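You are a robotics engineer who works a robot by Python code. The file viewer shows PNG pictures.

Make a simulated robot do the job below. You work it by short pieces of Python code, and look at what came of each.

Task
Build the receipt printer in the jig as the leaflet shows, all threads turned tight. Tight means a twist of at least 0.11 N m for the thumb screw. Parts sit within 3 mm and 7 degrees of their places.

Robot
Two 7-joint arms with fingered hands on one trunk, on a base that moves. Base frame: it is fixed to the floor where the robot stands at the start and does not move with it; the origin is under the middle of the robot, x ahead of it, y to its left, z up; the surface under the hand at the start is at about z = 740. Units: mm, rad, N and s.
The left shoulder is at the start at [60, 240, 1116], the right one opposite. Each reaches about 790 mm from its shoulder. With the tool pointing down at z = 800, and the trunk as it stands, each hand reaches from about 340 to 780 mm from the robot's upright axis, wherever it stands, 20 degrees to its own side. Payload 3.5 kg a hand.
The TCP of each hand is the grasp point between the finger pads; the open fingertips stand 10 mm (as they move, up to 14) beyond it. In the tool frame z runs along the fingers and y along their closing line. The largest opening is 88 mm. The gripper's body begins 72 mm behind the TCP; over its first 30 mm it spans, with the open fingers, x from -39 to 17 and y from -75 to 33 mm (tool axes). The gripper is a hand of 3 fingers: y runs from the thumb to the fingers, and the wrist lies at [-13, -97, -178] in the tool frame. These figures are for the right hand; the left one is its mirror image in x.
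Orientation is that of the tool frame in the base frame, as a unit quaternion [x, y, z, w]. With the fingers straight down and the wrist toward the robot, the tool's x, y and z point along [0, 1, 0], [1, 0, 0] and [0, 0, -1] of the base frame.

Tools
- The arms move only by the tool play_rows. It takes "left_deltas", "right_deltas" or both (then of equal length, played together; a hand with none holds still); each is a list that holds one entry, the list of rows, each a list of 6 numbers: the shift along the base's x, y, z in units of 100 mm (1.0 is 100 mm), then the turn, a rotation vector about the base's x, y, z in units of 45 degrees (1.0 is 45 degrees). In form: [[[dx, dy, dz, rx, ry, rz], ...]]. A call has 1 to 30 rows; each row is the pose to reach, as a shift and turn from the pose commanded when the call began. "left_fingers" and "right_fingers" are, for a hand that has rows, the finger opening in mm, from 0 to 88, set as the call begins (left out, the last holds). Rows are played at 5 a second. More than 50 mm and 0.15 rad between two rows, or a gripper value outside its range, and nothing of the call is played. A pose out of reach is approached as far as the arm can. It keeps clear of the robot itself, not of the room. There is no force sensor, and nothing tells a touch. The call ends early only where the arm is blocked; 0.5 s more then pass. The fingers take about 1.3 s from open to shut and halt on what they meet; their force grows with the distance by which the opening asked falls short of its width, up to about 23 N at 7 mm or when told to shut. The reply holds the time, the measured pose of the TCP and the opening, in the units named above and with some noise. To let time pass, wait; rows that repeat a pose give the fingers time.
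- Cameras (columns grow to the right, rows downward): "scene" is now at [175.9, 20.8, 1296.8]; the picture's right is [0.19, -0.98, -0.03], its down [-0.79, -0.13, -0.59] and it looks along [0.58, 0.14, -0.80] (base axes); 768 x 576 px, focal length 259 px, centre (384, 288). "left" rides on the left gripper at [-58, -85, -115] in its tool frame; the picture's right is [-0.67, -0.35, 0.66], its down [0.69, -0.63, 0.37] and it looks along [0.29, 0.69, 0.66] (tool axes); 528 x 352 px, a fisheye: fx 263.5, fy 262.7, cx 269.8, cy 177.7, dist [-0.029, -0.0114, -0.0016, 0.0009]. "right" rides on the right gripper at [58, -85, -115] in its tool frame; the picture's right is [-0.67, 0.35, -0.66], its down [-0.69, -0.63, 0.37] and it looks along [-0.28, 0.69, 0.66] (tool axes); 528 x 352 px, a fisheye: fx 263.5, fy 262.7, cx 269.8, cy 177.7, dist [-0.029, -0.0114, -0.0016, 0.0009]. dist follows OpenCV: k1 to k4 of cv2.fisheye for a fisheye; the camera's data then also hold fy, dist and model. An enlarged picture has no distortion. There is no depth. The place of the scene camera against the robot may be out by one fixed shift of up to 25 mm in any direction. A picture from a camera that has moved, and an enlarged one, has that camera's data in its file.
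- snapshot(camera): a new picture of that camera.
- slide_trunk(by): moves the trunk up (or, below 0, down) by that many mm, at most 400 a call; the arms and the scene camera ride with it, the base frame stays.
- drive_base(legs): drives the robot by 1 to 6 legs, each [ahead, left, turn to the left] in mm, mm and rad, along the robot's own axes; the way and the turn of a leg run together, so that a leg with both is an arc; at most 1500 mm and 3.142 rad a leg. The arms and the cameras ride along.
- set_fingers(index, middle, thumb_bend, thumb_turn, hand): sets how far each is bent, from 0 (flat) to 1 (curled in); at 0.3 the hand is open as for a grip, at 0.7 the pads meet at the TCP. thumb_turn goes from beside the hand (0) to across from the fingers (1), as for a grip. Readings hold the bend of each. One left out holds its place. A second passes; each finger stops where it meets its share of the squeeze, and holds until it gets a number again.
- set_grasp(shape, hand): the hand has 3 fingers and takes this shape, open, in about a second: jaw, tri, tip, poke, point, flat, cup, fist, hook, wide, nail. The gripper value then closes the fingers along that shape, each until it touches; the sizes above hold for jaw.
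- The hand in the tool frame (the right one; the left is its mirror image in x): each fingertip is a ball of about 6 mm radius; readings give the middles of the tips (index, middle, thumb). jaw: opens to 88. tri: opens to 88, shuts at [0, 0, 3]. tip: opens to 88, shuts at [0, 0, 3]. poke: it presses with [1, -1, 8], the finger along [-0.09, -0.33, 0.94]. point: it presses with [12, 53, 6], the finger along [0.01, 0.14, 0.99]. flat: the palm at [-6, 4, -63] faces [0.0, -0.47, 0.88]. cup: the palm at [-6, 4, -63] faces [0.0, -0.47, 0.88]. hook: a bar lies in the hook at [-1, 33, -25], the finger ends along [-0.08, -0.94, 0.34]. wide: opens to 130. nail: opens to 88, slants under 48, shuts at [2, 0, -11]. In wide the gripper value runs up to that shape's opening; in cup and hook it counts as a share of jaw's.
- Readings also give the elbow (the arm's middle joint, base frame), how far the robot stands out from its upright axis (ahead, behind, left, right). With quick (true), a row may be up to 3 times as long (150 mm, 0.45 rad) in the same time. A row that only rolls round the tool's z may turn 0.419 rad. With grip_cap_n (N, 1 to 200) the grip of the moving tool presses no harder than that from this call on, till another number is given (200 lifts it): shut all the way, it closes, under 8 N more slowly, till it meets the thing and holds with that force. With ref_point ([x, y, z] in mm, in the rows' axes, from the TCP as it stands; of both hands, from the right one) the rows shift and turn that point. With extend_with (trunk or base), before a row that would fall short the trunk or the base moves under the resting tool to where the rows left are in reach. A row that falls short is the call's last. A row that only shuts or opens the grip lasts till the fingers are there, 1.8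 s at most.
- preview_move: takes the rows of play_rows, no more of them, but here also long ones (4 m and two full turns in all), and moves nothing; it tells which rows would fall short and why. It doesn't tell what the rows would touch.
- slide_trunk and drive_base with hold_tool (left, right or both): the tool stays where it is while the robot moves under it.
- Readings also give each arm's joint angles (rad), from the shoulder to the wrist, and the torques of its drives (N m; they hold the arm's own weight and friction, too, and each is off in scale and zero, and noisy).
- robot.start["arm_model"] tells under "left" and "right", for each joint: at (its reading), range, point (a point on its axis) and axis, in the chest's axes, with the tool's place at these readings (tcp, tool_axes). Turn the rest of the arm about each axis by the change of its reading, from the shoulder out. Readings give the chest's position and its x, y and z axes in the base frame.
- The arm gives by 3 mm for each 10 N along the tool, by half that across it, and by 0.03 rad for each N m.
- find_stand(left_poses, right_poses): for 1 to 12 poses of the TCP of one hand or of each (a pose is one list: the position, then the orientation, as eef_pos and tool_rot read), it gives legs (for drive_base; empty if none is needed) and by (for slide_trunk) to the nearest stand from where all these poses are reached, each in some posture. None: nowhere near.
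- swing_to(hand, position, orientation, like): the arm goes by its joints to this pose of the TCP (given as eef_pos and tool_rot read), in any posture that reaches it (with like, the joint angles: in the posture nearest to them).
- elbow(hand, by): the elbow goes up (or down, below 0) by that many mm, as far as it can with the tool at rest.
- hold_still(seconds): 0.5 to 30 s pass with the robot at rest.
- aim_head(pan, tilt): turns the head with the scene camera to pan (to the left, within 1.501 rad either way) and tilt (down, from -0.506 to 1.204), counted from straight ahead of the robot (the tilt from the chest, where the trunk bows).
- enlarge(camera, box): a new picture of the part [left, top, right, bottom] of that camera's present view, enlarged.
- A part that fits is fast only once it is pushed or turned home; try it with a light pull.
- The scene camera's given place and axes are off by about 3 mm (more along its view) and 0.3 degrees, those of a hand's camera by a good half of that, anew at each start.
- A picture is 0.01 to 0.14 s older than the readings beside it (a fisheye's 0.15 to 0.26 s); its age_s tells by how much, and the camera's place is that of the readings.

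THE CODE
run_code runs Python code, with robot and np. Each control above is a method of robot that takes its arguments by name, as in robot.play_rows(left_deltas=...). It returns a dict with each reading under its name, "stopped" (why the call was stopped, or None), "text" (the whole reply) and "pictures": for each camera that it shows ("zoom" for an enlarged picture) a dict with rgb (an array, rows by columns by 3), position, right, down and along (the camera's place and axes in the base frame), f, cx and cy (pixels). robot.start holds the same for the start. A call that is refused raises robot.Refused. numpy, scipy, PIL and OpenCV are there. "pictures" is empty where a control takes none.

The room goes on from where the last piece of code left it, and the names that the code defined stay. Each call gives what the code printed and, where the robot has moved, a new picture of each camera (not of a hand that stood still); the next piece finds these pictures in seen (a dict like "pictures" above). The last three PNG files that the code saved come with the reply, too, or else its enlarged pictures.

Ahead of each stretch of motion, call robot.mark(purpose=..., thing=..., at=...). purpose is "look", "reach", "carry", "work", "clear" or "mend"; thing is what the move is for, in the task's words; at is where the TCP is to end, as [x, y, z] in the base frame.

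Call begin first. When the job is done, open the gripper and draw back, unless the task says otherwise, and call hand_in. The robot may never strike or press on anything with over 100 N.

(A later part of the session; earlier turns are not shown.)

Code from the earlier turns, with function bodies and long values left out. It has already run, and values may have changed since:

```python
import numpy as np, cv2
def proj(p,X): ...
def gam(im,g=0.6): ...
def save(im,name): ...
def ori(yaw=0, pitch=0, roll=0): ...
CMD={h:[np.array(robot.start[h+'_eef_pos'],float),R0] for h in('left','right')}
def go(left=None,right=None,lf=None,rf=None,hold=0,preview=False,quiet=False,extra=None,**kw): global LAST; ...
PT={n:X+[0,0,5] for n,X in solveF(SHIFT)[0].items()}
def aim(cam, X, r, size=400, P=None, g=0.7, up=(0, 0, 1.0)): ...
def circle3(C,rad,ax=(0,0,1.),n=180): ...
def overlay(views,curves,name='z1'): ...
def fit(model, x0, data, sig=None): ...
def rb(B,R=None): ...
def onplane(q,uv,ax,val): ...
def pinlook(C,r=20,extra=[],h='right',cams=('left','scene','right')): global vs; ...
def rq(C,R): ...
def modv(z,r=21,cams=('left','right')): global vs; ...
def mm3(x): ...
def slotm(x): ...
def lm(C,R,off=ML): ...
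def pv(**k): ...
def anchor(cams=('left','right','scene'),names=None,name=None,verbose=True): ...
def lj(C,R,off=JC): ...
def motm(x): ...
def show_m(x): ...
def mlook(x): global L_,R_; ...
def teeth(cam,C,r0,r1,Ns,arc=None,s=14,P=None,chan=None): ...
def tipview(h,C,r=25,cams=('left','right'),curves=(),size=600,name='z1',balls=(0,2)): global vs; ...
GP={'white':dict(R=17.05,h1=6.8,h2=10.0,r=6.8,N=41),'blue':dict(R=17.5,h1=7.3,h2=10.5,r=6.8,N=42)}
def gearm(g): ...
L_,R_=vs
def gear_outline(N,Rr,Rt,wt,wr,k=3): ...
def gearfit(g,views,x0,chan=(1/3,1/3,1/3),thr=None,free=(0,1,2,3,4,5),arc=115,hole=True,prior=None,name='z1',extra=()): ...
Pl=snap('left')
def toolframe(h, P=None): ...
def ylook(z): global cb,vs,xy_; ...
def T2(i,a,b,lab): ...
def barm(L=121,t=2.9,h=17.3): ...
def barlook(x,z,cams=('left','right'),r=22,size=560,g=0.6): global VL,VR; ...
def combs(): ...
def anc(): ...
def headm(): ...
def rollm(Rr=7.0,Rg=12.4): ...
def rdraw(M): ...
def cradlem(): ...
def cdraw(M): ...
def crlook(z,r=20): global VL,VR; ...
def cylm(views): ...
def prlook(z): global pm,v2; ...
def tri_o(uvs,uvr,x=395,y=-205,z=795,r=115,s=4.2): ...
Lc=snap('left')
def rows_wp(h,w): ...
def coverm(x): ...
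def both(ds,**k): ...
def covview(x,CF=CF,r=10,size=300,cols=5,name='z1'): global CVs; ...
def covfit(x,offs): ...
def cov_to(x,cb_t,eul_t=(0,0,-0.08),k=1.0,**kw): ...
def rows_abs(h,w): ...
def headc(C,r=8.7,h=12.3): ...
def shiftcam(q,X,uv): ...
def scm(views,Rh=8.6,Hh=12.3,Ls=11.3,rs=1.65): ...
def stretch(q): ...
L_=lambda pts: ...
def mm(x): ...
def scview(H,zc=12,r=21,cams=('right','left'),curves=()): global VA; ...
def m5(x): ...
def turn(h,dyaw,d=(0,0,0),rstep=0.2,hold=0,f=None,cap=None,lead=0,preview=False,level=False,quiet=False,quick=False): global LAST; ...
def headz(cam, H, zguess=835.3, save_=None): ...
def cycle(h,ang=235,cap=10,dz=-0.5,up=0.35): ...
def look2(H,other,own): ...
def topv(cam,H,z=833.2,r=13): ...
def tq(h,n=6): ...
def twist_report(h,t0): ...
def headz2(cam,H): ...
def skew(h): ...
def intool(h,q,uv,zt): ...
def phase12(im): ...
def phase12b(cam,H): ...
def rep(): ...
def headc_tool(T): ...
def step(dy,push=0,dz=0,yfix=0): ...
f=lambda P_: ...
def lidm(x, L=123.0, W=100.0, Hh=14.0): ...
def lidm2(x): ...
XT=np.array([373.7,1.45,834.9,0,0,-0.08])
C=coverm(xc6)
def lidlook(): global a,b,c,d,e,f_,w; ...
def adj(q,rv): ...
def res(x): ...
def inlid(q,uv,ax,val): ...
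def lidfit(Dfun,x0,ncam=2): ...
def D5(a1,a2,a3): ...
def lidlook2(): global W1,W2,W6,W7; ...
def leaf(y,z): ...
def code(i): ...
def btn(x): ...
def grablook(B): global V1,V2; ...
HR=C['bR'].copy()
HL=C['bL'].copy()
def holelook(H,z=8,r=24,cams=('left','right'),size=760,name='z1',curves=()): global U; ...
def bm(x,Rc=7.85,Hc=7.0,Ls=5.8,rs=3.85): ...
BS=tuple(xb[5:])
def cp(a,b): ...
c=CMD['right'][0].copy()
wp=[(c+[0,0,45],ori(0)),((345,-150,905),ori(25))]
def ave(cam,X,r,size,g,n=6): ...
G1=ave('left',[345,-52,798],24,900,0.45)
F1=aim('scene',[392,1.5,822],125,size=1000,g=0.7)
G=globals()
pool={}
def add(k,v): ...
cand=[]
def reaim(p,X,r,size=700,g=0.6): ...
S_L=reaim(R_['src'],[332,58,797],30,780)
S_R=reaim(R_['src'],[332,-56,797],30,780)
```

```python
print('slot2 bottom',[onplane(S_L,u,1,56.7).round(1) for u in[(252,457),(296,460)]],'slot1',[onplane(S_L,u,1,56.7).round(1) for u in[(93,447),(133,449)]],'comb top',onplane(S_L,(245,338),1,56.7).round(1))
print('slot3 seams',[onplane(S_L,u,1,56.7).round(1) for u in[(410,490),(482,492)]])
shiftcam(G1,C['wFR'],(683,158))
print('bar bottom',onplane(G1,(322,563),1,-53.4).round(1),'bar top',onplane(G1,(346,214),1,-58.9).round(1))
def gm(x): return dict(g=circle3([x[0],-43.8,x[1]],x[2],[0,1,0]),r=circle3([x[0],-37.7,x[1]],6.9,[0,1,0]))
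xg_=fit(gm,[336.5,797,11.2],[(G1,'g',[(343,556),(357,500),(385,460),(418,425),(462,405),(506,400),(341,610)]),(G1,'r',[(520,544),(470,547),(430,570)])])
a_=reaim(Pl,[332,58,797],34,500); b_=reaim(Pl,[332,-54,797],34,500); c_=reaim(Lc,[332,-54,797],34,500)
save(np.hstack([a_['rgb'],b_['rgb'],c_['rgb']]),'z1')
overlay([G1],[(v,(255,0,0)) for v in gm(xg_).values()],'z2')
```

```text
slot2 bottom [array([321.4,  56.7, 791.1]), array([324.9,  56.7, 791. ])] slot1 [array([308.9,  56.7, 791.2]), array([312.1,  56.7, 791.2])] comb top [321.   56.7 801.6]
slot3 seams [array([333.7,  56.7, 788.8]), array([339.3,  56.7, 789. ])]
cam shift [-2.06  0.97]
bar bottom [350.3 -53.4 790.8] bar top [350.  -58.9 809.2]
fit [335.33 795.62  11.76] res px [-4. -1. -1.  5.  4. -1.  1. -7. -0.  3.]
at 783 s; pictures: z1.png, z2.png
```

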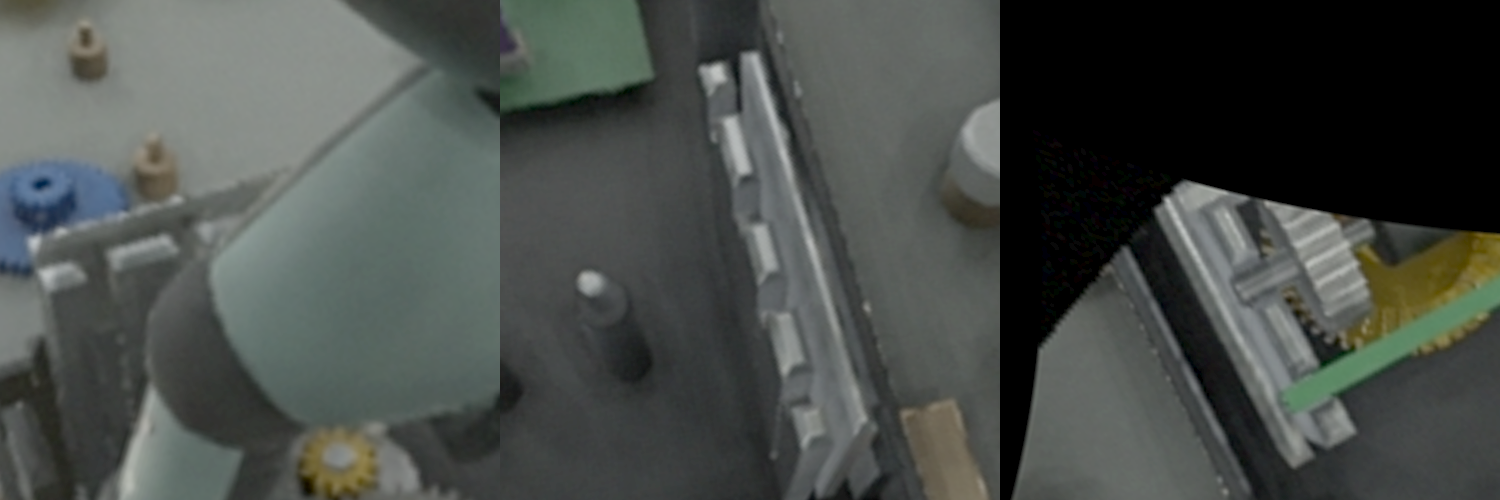

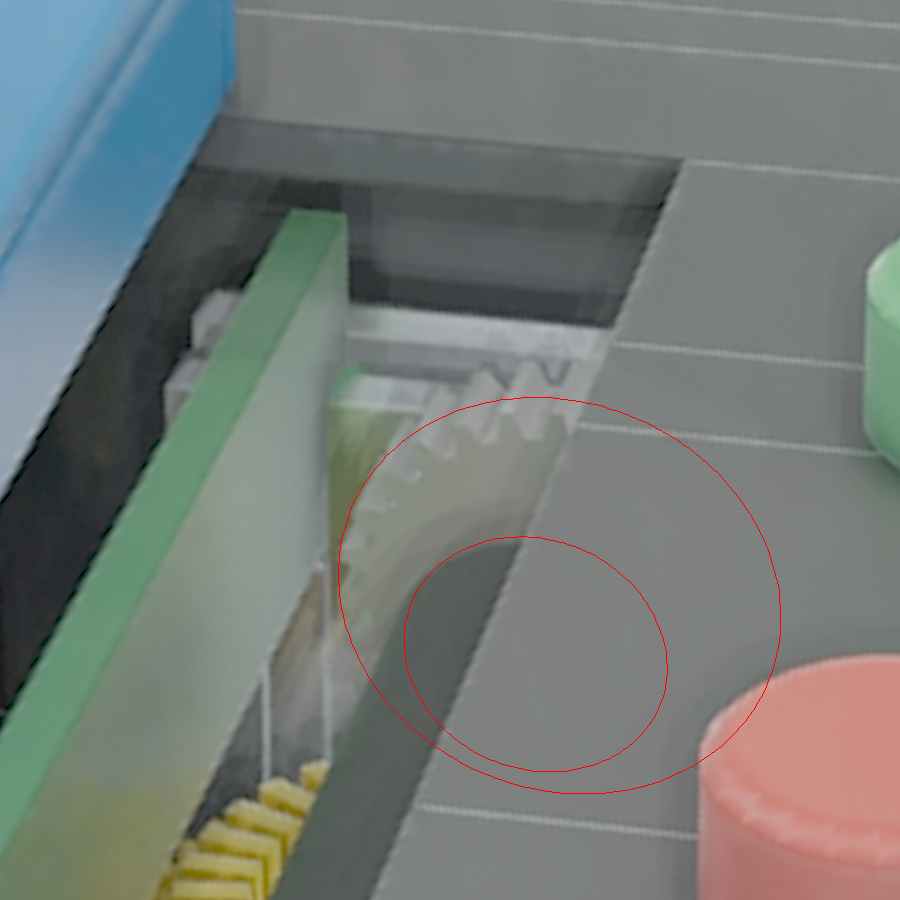

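```python
G2=ave('right',[342,30,803],34,900,0.4); G3=ave('scene',[338,2,803],55,1400,0.4)
save(G2['rgb'],'z1'); save(G3['rgb'][450:950],'z2')
print(proj(G2,C['wFL']),proj(G3,C['wFL']),proj(G3,C['wFR']))
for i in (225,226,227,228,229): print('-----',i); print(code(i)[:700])
print({k:np.round(v,1).tolist() for k,v in PT.items() if k in('yellow','ax1','ax2','ax3')},GP)
```

```text
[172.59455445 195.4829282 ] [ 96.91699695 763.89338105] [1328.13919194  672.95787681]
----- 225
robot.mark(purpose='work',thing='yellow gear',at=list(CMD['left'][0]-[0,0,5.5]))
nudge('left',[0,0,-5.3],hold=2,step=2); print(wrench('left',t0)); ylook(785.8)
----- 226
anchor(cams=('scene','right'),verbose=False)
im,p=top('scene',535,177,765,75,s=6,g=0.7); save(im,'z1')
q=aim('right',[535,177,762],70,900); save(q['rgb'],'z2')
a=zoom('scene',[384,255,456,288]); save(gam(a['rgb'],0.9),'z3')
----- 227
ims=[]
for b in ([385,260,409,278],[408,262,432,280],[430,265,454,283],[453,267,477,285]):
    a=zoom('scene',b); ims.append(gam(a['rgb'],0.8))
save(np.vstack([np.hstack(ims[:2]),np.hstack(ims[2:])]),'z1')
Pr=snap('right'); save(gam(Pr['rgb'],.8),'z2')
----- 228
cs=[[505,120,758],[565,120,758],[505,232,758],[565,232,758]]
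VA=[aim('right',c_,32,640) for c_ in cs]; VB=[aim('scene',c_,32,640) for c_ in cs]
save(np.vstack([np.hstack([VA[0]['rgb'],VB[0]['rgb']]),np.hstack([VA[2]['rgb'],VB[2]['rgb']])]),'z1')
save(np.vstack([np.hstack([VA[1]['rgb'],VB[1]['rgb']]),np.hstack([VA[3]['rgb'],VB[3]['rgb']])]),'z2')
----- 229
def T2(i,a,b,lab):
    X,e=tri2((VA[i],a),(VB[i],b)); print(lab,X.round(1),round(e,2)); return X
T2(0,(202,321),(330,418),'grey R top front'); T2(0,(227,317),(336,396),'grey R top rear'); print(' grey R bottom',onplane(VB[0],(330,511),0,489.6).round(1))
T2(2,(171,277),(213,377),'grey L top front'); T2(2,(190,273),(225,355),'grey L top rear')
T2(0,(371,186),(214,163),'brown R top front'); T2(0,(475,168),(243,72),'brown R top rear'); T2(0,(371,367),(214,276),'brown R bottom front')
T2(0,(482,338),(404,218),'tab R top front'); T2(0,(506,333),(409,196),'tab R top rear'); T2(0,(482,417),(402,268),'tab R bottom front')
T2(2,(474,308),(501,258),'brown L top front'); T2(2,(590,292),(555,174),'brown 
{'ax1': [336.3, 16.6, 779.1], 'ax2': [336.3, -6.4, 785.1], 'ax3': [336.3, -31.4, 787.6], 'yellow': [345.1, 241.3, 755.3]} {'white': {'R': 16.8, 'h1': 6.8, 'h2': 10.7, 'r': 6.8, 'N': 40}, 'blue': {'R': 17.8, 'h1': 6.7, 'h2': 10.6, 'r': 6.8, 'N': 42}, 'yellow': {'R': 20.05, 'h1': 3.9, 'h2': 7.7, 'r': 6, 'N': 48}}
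at 783 s; pictures: z1.png, z2.png
```

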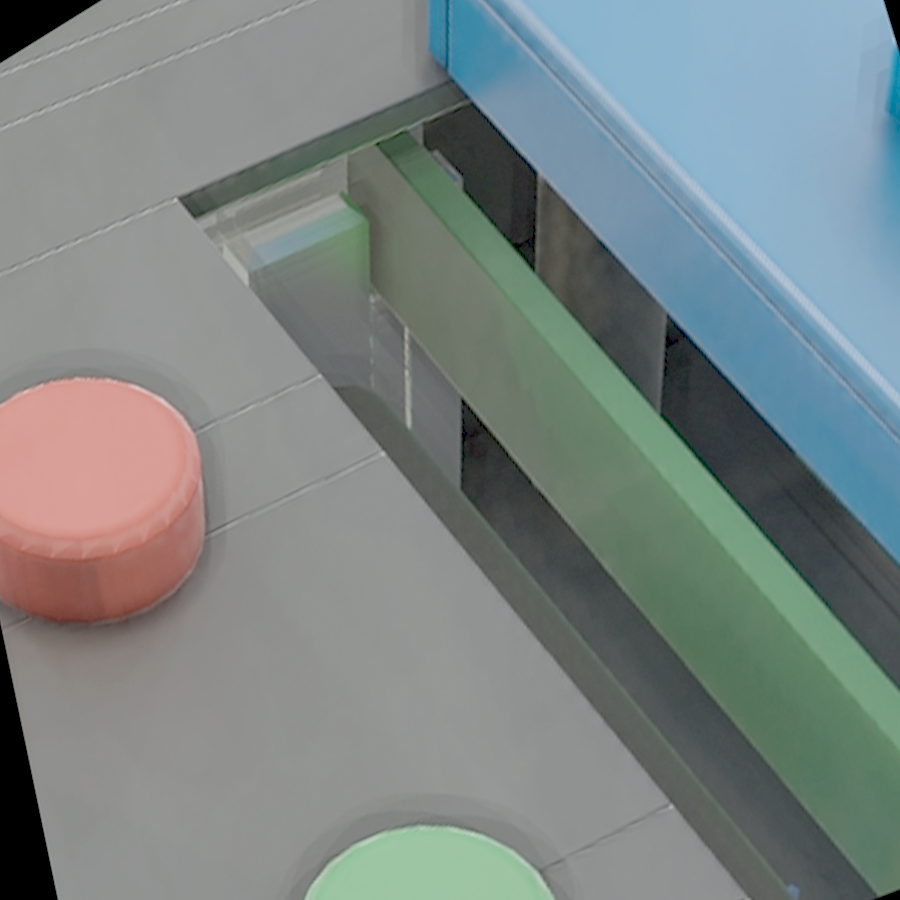

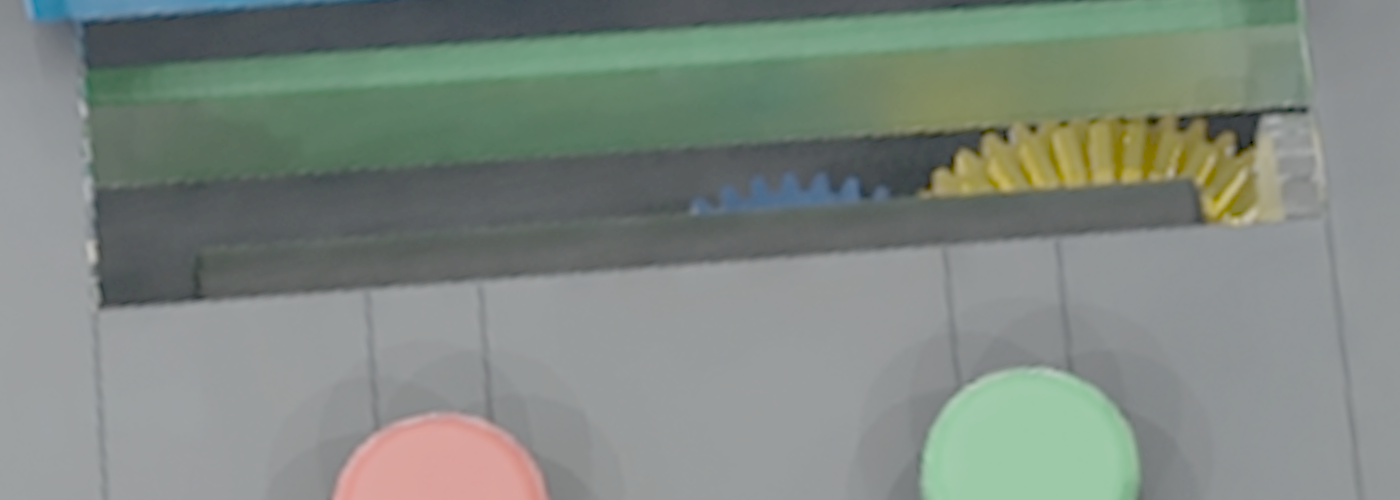

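```python
shiftcam(G2,C['wFL'],(177,198)); shiftcam(G3,(C['wFL']+C['wFR'])/2,((100+1328)/2,450+(308+220)/2))
from scipy.optimize import least_squares
def ray(q,uv):
    d=q['along']+q['right']*(uv[0]-q['cx'])/q['f']+q['down']*(uv[1]-q['cy'])/q['f']; return q['position'],d/np.linalg.norm(d)
def res(x):
    cx,cy,cz,R,Lh=x; r=[]
    for q,pts in((G3,[(210,450+247),(1180,450+181)]),(G2,[(462,490),(795,885)]),(G1,[(420,585),(275,895)])):
        for u in pts:
            o,d=ray(q,u); n=np.cross(d,[0,1.,0]); n/=np.linalg.norm(n); r.append(abs((np.array([cx,cy,cz])-o)@n)-R)
    for q,s,pts in((G2,1,[(337,387),(360,387),(380,397)]),(G1,-1,[(520,544),(470,547),(430,570)])):
        for u in pts:
            X=onplane(q,u,1,cy+s*Lh); r.append(np.hypot(X[0]-cx,X[2]-cz)-R)
    for u,s in(((197,450+275),1),((1197,450+205),-1)): r.append(onplane(G3,u,2,cz+4)[1]-(cy+s*Lh))
    r.append((cx-336.55)/3); r.append((R-6.9)/2)
    return r
s=least_squares(res,[336.5,1.6,796,6.9,39.5]); print(s.x.round(2),np.round(s.fun,2))
print('bar bottom L',onplane(G2,(373,292),1,56.7).round(1),'comb top',onplane(G2,(366,222),1,56.7).round(1))
```

```text
cam shift [0.32 0.19]
cam shift [ 0.01 -0.33]
[336.26   1.92 795.16   6.83  39.62] [ 0.38 -0.15  0.31  0.65 -0.65 -0.38 -0.07 -0.07 -0.    0.06  0.06 -0.16  0.11  0.02 -0.1  -0.03]
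bar bottom L [350.9  56.7 791.8] comb top [350.4  56.7 800.3]
at 783 s; pictures: none, as the robot has not moved
```

```python
wp=[((410,-40,895),ori(70)),((427,37,870),ori(100))]
robot.mark(purpose='look',thing='roller',at=[427,37,870])
if pv(right=wp,blend=20,rstep=0.14):
    go(right=wp,blend=20,rstep=0.14,hold=3)
    G4=ave('right',[332,56.7,796],22,1000,0.4); print(G4['position'])
    save(G4['rgb'],'z1')
    G5=aim('right',[338,10,810],70,size=900,g=0.45); save(G5['rgb'],'z2')
```

```text
every row is in reach
right t 786.8 pos [425.8  36.9 870.6] err [-1.2 -0.1  0.6] rot err [ 0.09  0.24 -0.13] open 26.1 tips [[5.7, 17.6, 4.1], [-9.2, 19.4, 3.4], [0.1, -19.7, 2.2]]
[382.46354151 -61.93008237 988.09461227]
at 787 s; pictures: scene, right, z1.png, z2.png
```

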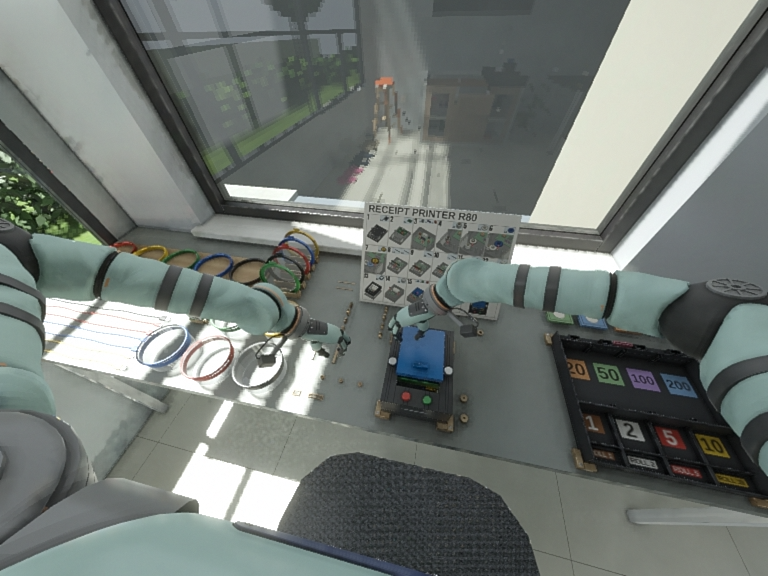

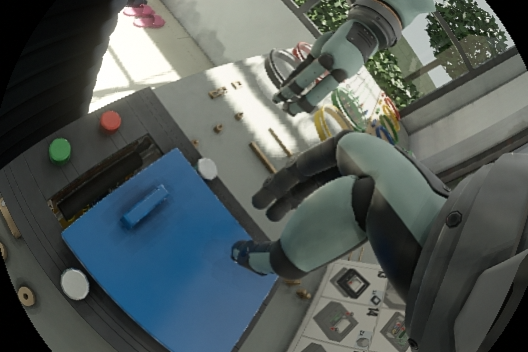

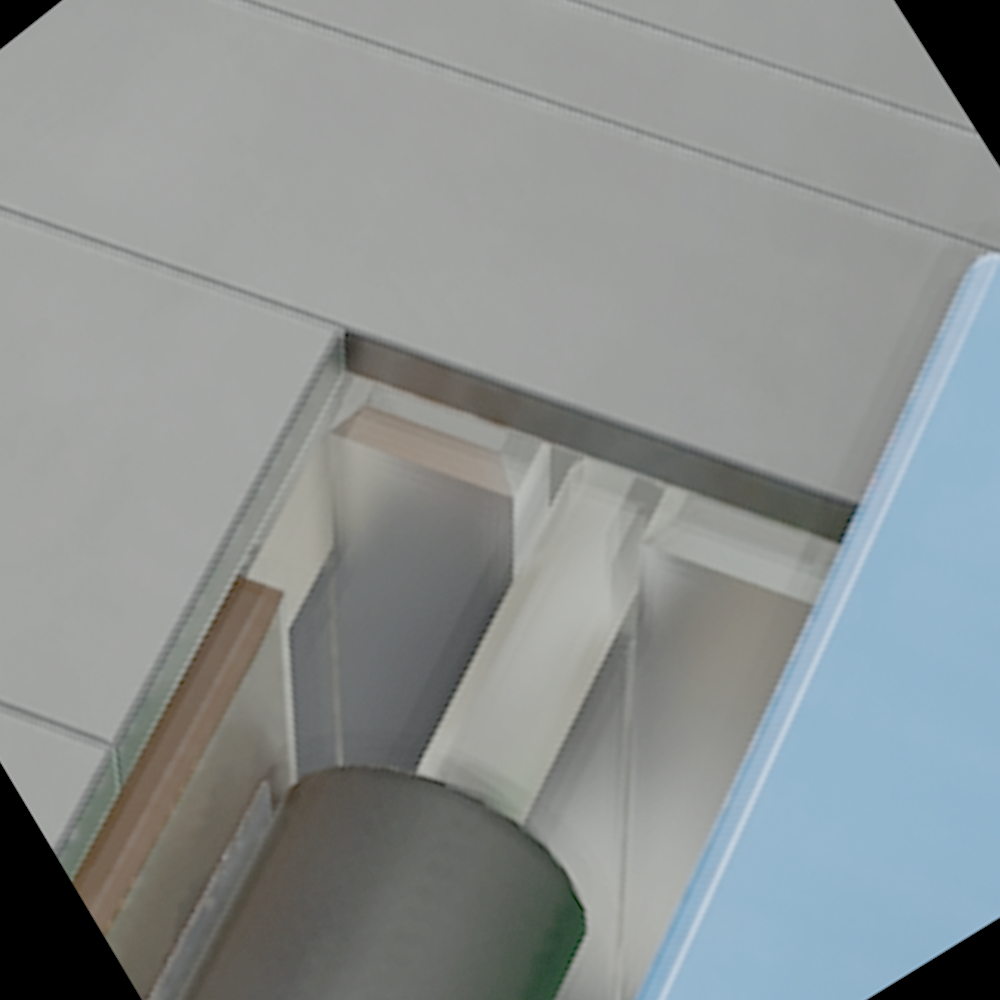

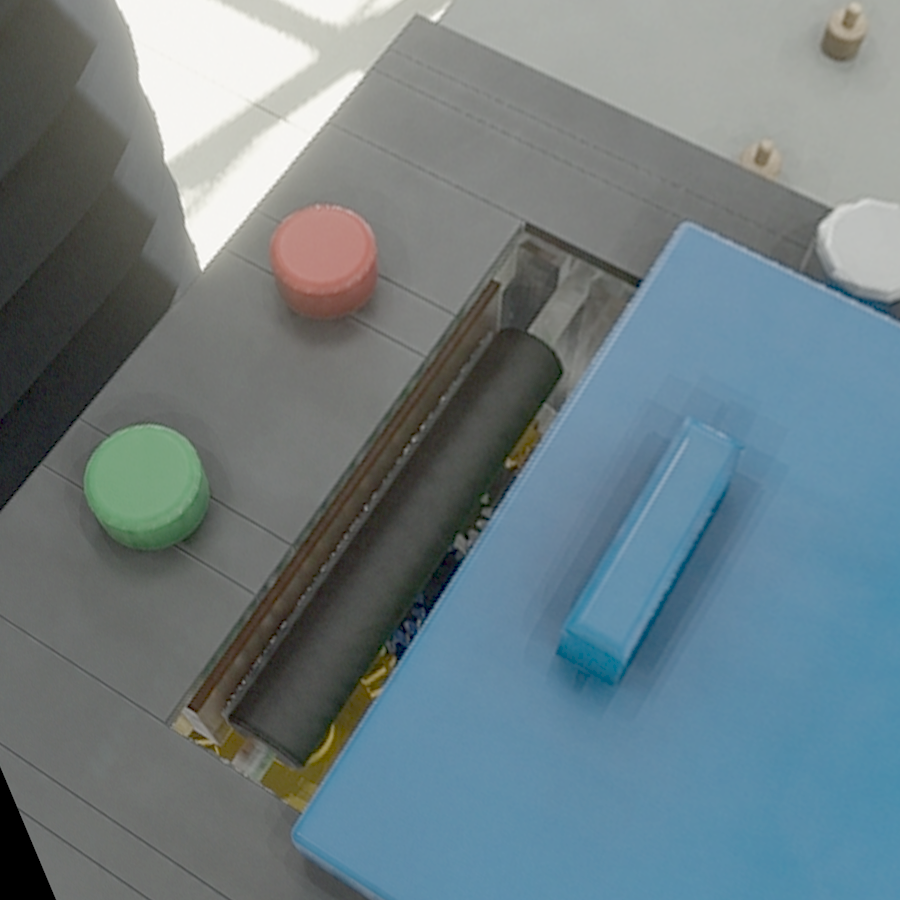

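```python
shiftcam(G4,C['wFL'],(343,331))
for lab,u in (('tab meets comb',(334,552)),('seam2 start?',(333,590)),('chamfer2',(332,433)),('chamfer3f',(514,496)),('chamfer3r',(643,546)),('slot3 tick',(636,634)),('axle leaves front side',(513,582))):
    print(lab,onplane(G4,u,1,56.7).round(2))
print('tab bottom edge',[onplane(G4,u,0,324.5).round(2) for u in((290,632),(334,552))],'head top',[onplane(G4,u,1,43.6).round(2) for u in((283,592),(242,577))])
def avez(cam,X,r,size,n=14):
    vs_=[aim(cam,X,r,size=size,g=1.0) for _ in range(n)]; q_=vs_[0]
    I=np.mean([v['rgb'].astype(np.float32) for v in vs_],0); lo,hi=np.percentile(I,[1,99]); q_['rgb']=(np.clip((I-lo)/(hi-lo),0,1)**0.7*255).astype(np.uint8); return q_
off=G4['position']-aim('right',[332,56.7,796],22,size=100)['position']
Za=avez('right',np.array([324,56.7,792.5])-off,8,760); Zb=avez('right',np.array([338,56.7,793.5])-off,8,760)
for z_ in(Za,Zb): z_['position']=z_['position']+off
save(np.hstack([Za['rgb'],Zb['rgb']]),'z1')
```

```text
cam shift [-0.75  1.83]
tab meets comb [324.69  56.7  790.78]
seam2 start? [324.55  56.7  787.53]
chamfer2 [324.87  56.7  800.34]
chamfer3f [333.49  56.7  800.43]
chamfer3r [339.52  56.7  800.08]
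slot3 tick [339.36  56.7  792.92]
axle leaves front side [333.46  56.7  793.58]
tab bottom edge [array([324.5 ,  52.27, 790.34]), array([324.5 ,  57.09, 790.11])] head top [array([328.77,  43.6 , 808.58]), array([326.93,  43.6 , 808.6 ])]
at 787 s; pictures: z1.png
```

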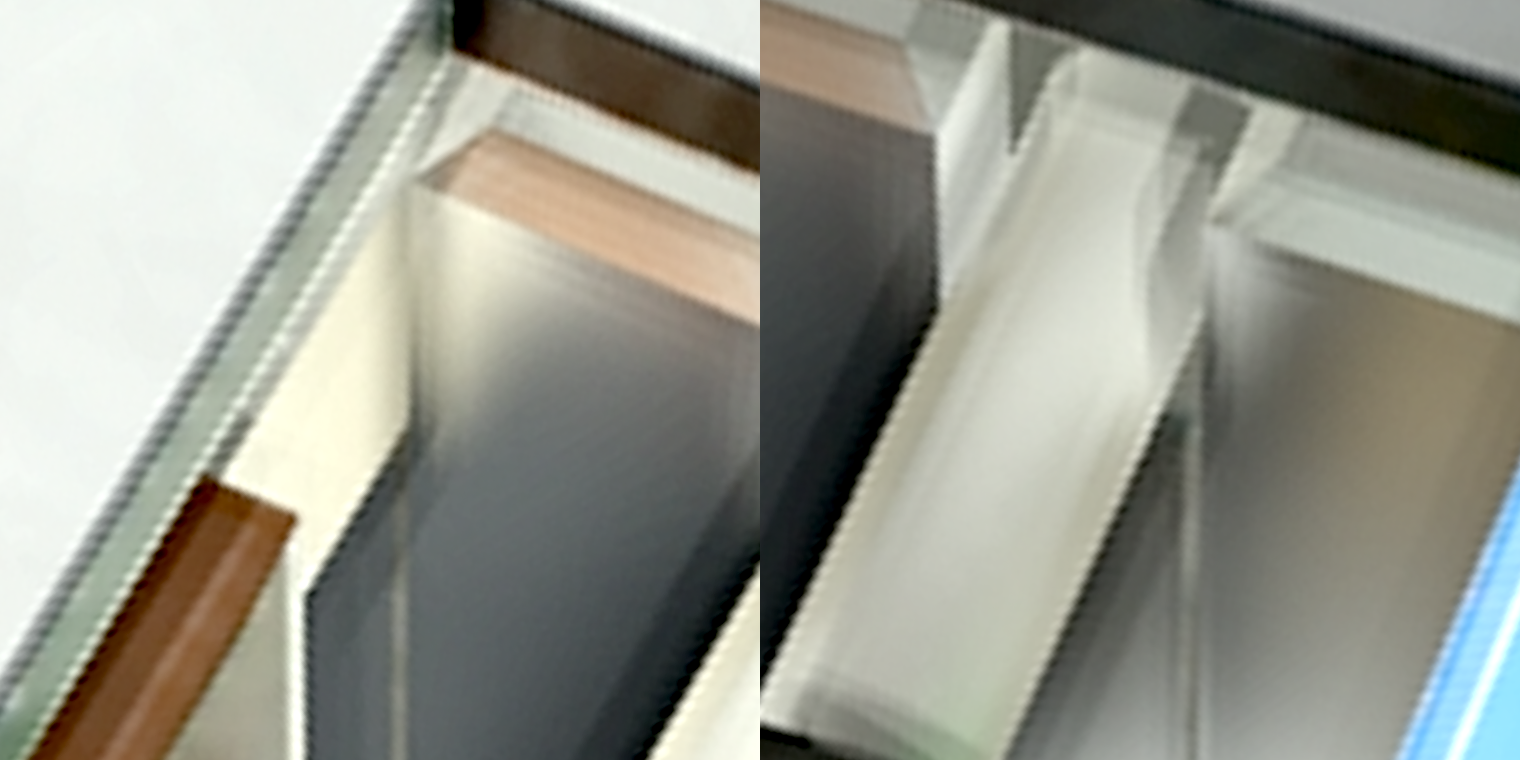

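```python
pts=[(300,780),(330,768),(360,765),(430,781),(480,800),(520,825),(560,868),(585,910)]
for ye in (41.3,41.6):
    P_=np.array([onplane(G4,u,1,ye) for u in pts])
    s=least_squares(lambda x:np.hypot(P_[:,0]-x[0],P_[:,2]-x[1])-6.9,[336.5,795]); print(ye,s.x.round(2),s.fun.round(2))
# axle silhouette: two tangent planes give its radius and its place across the line of sight
o=G4['position']; ns=[]
for u in ((513,582),(425,765),(618,636),(530,820)):
    o,d_=ray(G4,u); n=np.cross(d_,[0,1.,0]); n/=np.linalg.norm(n); ns.append((np.array([336.5,0,795.3])-o)@n)
print(np.round(ns,2))
```

```text
41.3 [336.44 795.17] [-0.01 -0.08 -0.   -0.1   0.15  0.15 -0.2  -0.02]
41.6 [336.31 794.62] [ 0.   -0.08 -0.   -0.1   0.15  0.15 -0.2  -0.01]
[ 2.53  2.36 -2.64 -2.71]
at 787 s; pictures: none, as the robot has not moved
```

```python
WR=[((420,-40,915),ori(70)),((375,-200,935),ori(25))]
WL=[((365,235,900),ori(-55)),((365,262,930),ori(-40))]
robot.mark(purpose='clear',thing='receipt printer',at=[375,-200,935])
if pv(left=WL,right=WR,blend=20,rstep=0.14):
    go(left=WL,right=WR,blend=20,rstep=0.14,hold=1,lf=70,rf=70)
F1=aim('scene',[392,1.5,815],135,size=900,g=0.75)
cur2=[(c_,(255,255,0)) for c_ in lidm(XT,124.26,102.5,14.)['curves']]+bm([*(HL+[0,0,8]),0,0],*BS)['curves'][:1]+bm([*(HR+[0,0,8]),0,0],*BS)['curves'][:1]+[(C[k],(255,0,0)) for k in('Ft','Bt','Lt','Rt')]
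overlay([F1],cur2,'z1')
F2=aim('right',[392,1.5,795],150,size=760,g=0.6); F3=aim('left',[392,1.5,795],150,size=760,g=0.6)
save(np.hstack([F2['rgb'],F3['rgb']]),'z2')
F4=aim('scene',[450,30,750],420,size=1300,g=0.85); save(F4['rgb'][300:1000],'z3')
```

```text
every row is in reach
left t 790.1 pos [365.6 262.2 930.1] err [0.6 0.2 0.1] rot err [ 0.  -0.  -0.1] open 70.2 tips [[-4.3, 41.7, 3.7], [9.0, 40.1, 2.8], [-0.8, -42.1, 3.3]]
right t 790.1 pos [ 373.9 -200.4  935.1] err [-1.1 -0.4  0.1] rot err [-0.1   0.06  0.07] open 72.1 tips [[5.2, 40.3, 3.9], [-9.0, 41.2, 2.9], [0.0, -41.5, 2.8]]
at 790 s; pictures: scene, right, left, z1.png, z2.png, z3.png
```

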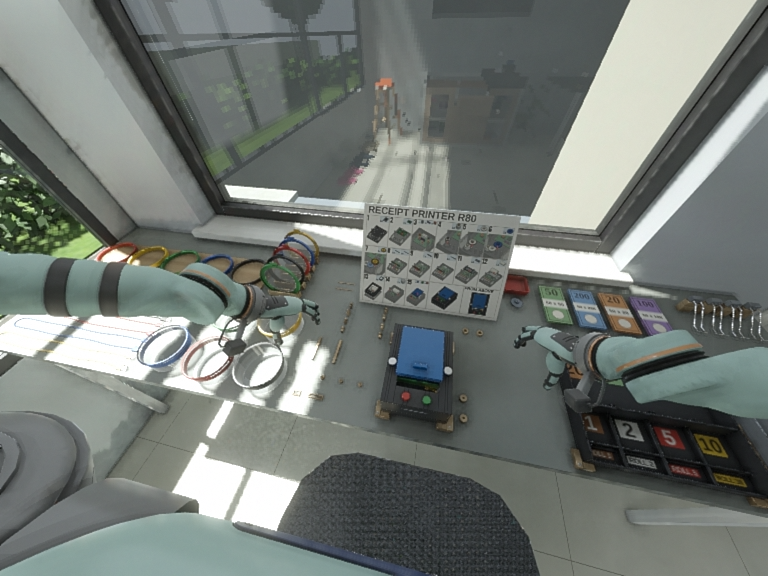

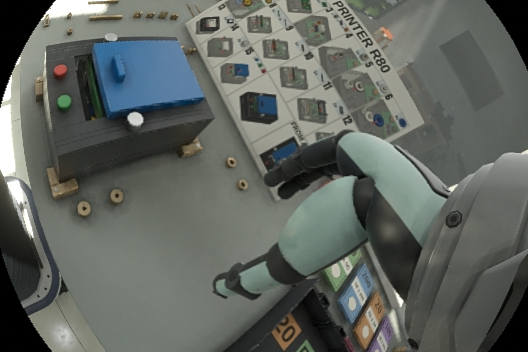

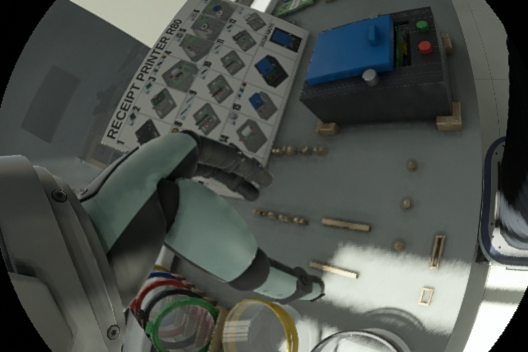

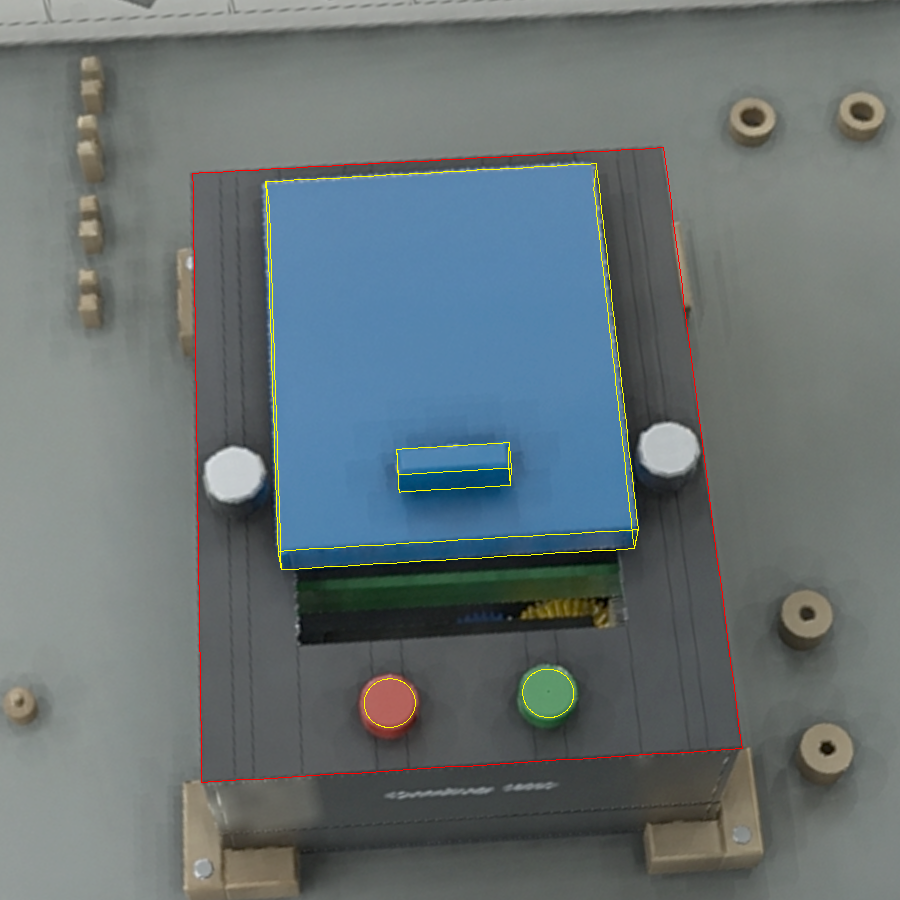

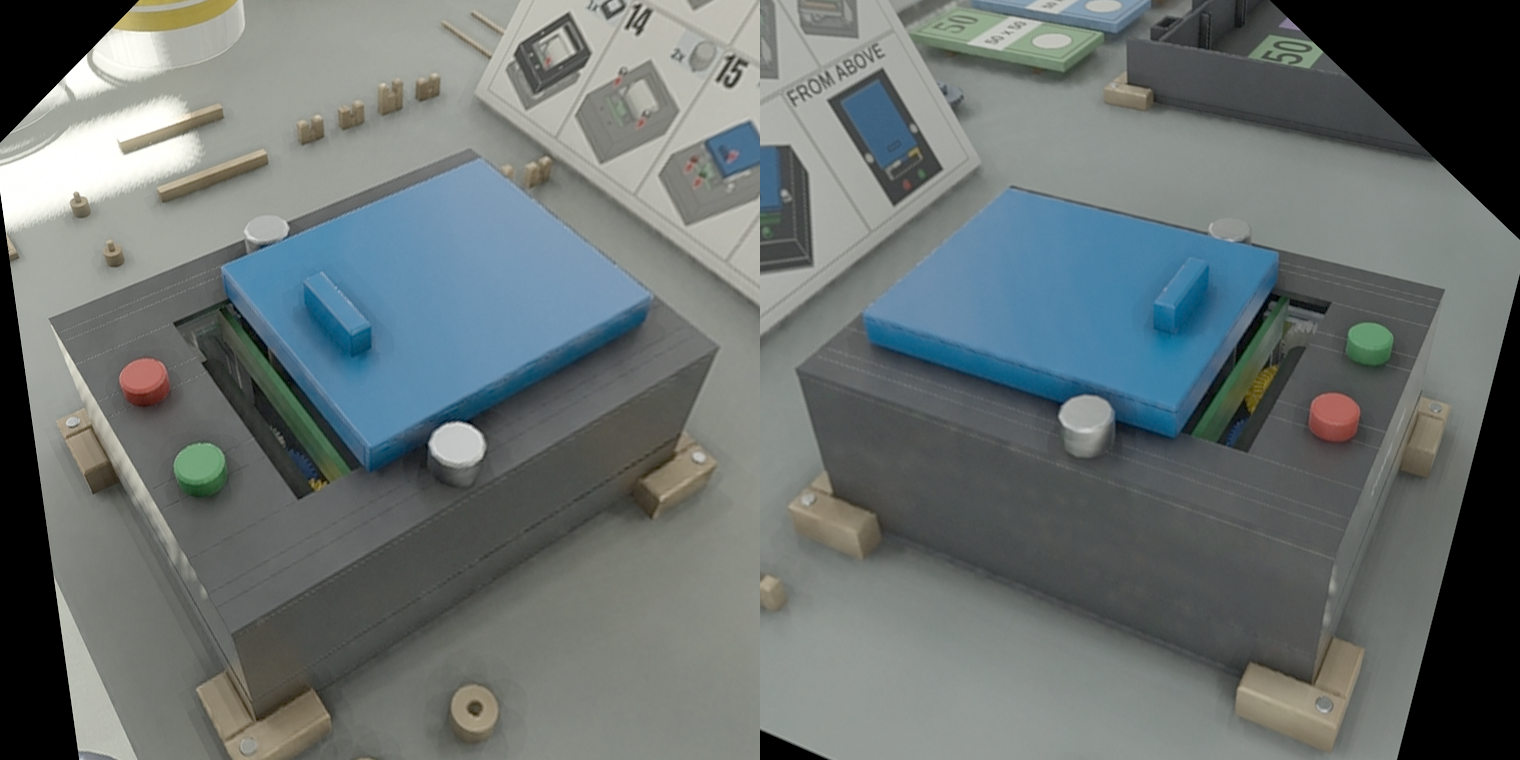

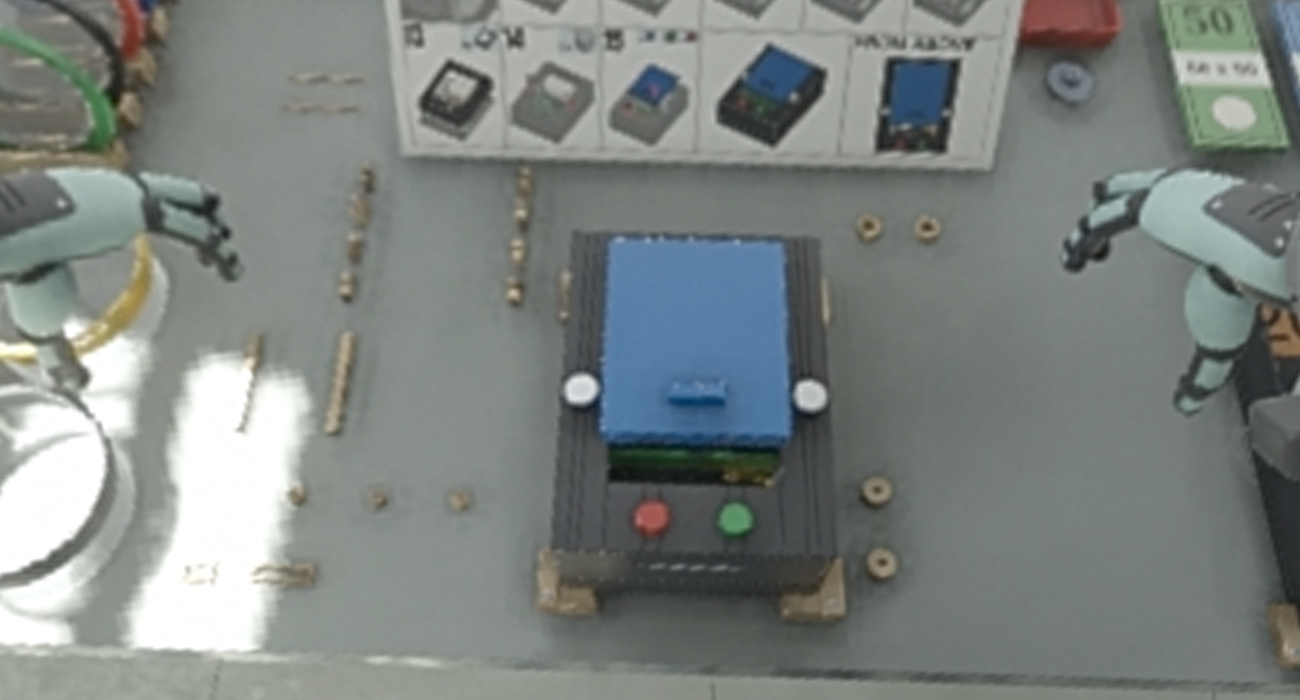

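```python
Z=[aim('right',[296,-73.5,769],14,size=500,g=0.45),aim('right',[485,-73.5,769],14,size=500,g=0.45),aim('right',[379.4,-61.5,826],16,size=500,g=0.55),
   aim('left',[296,76.5,769],14,size=500,g=0.45),aim('left',[485,76.5,769],14,size=500,g=0.45),aim('left',[379.4,64.4,826],16,size=500,g=0.55)]
save(np.vstack([np.hstack([z_['rgb'] for z_ in Z[:3]]),np.hstack([z_['rgb'] for z_ in Z[3:]])]),'z1')
```

```text
at 790 s; pictures: z1.png
```

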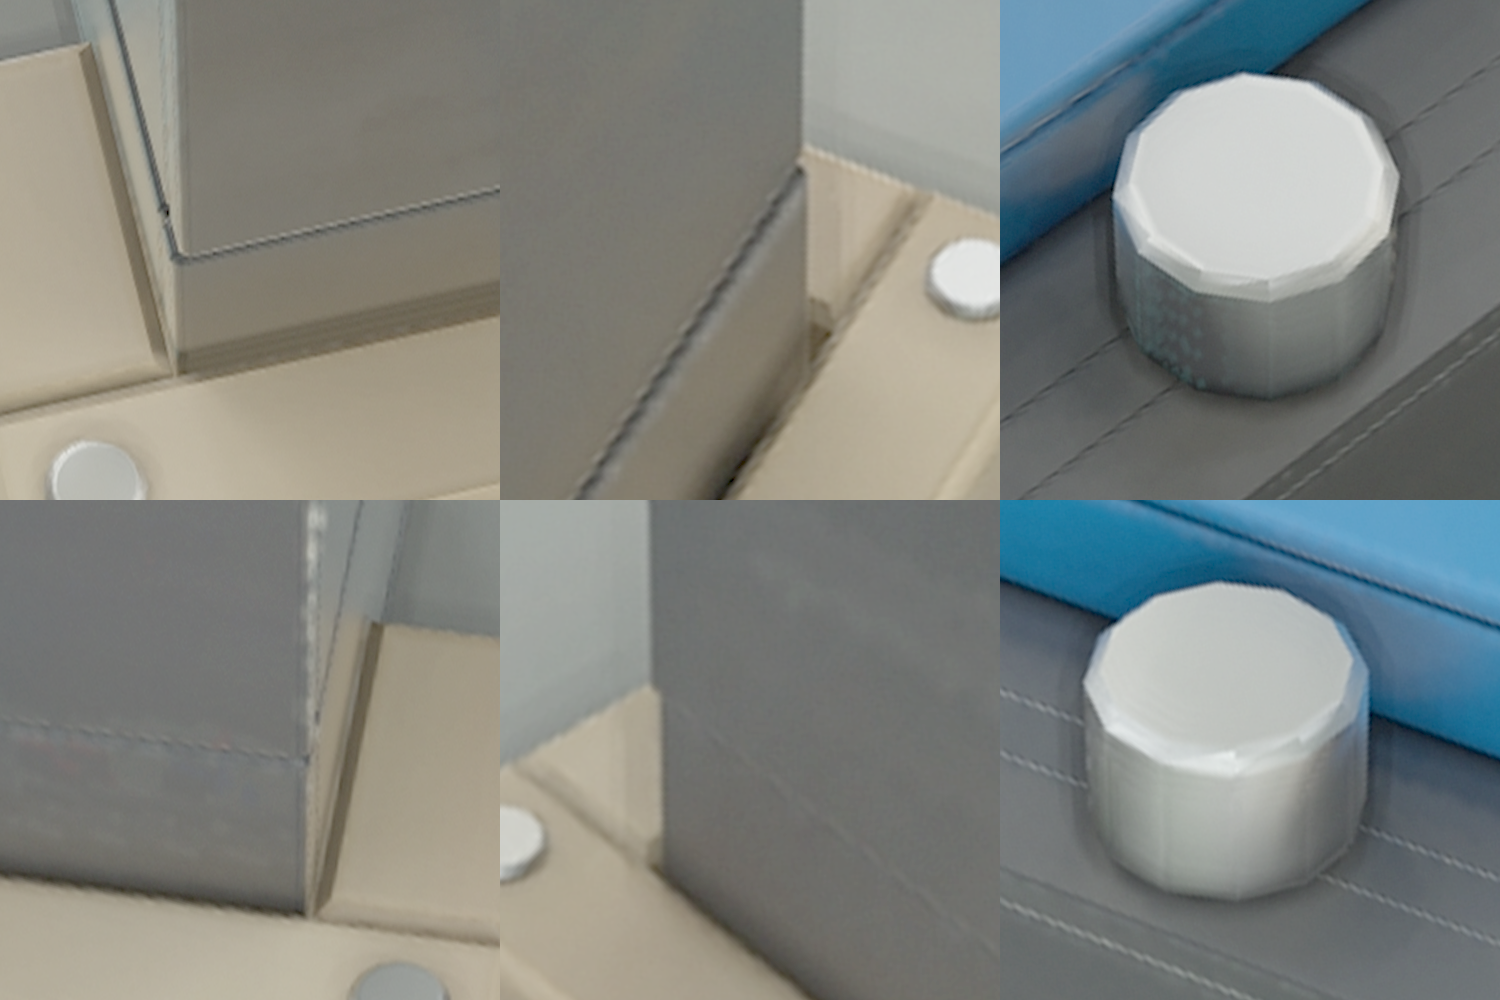

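Request:
hand_in()

```text
Handed in.
```

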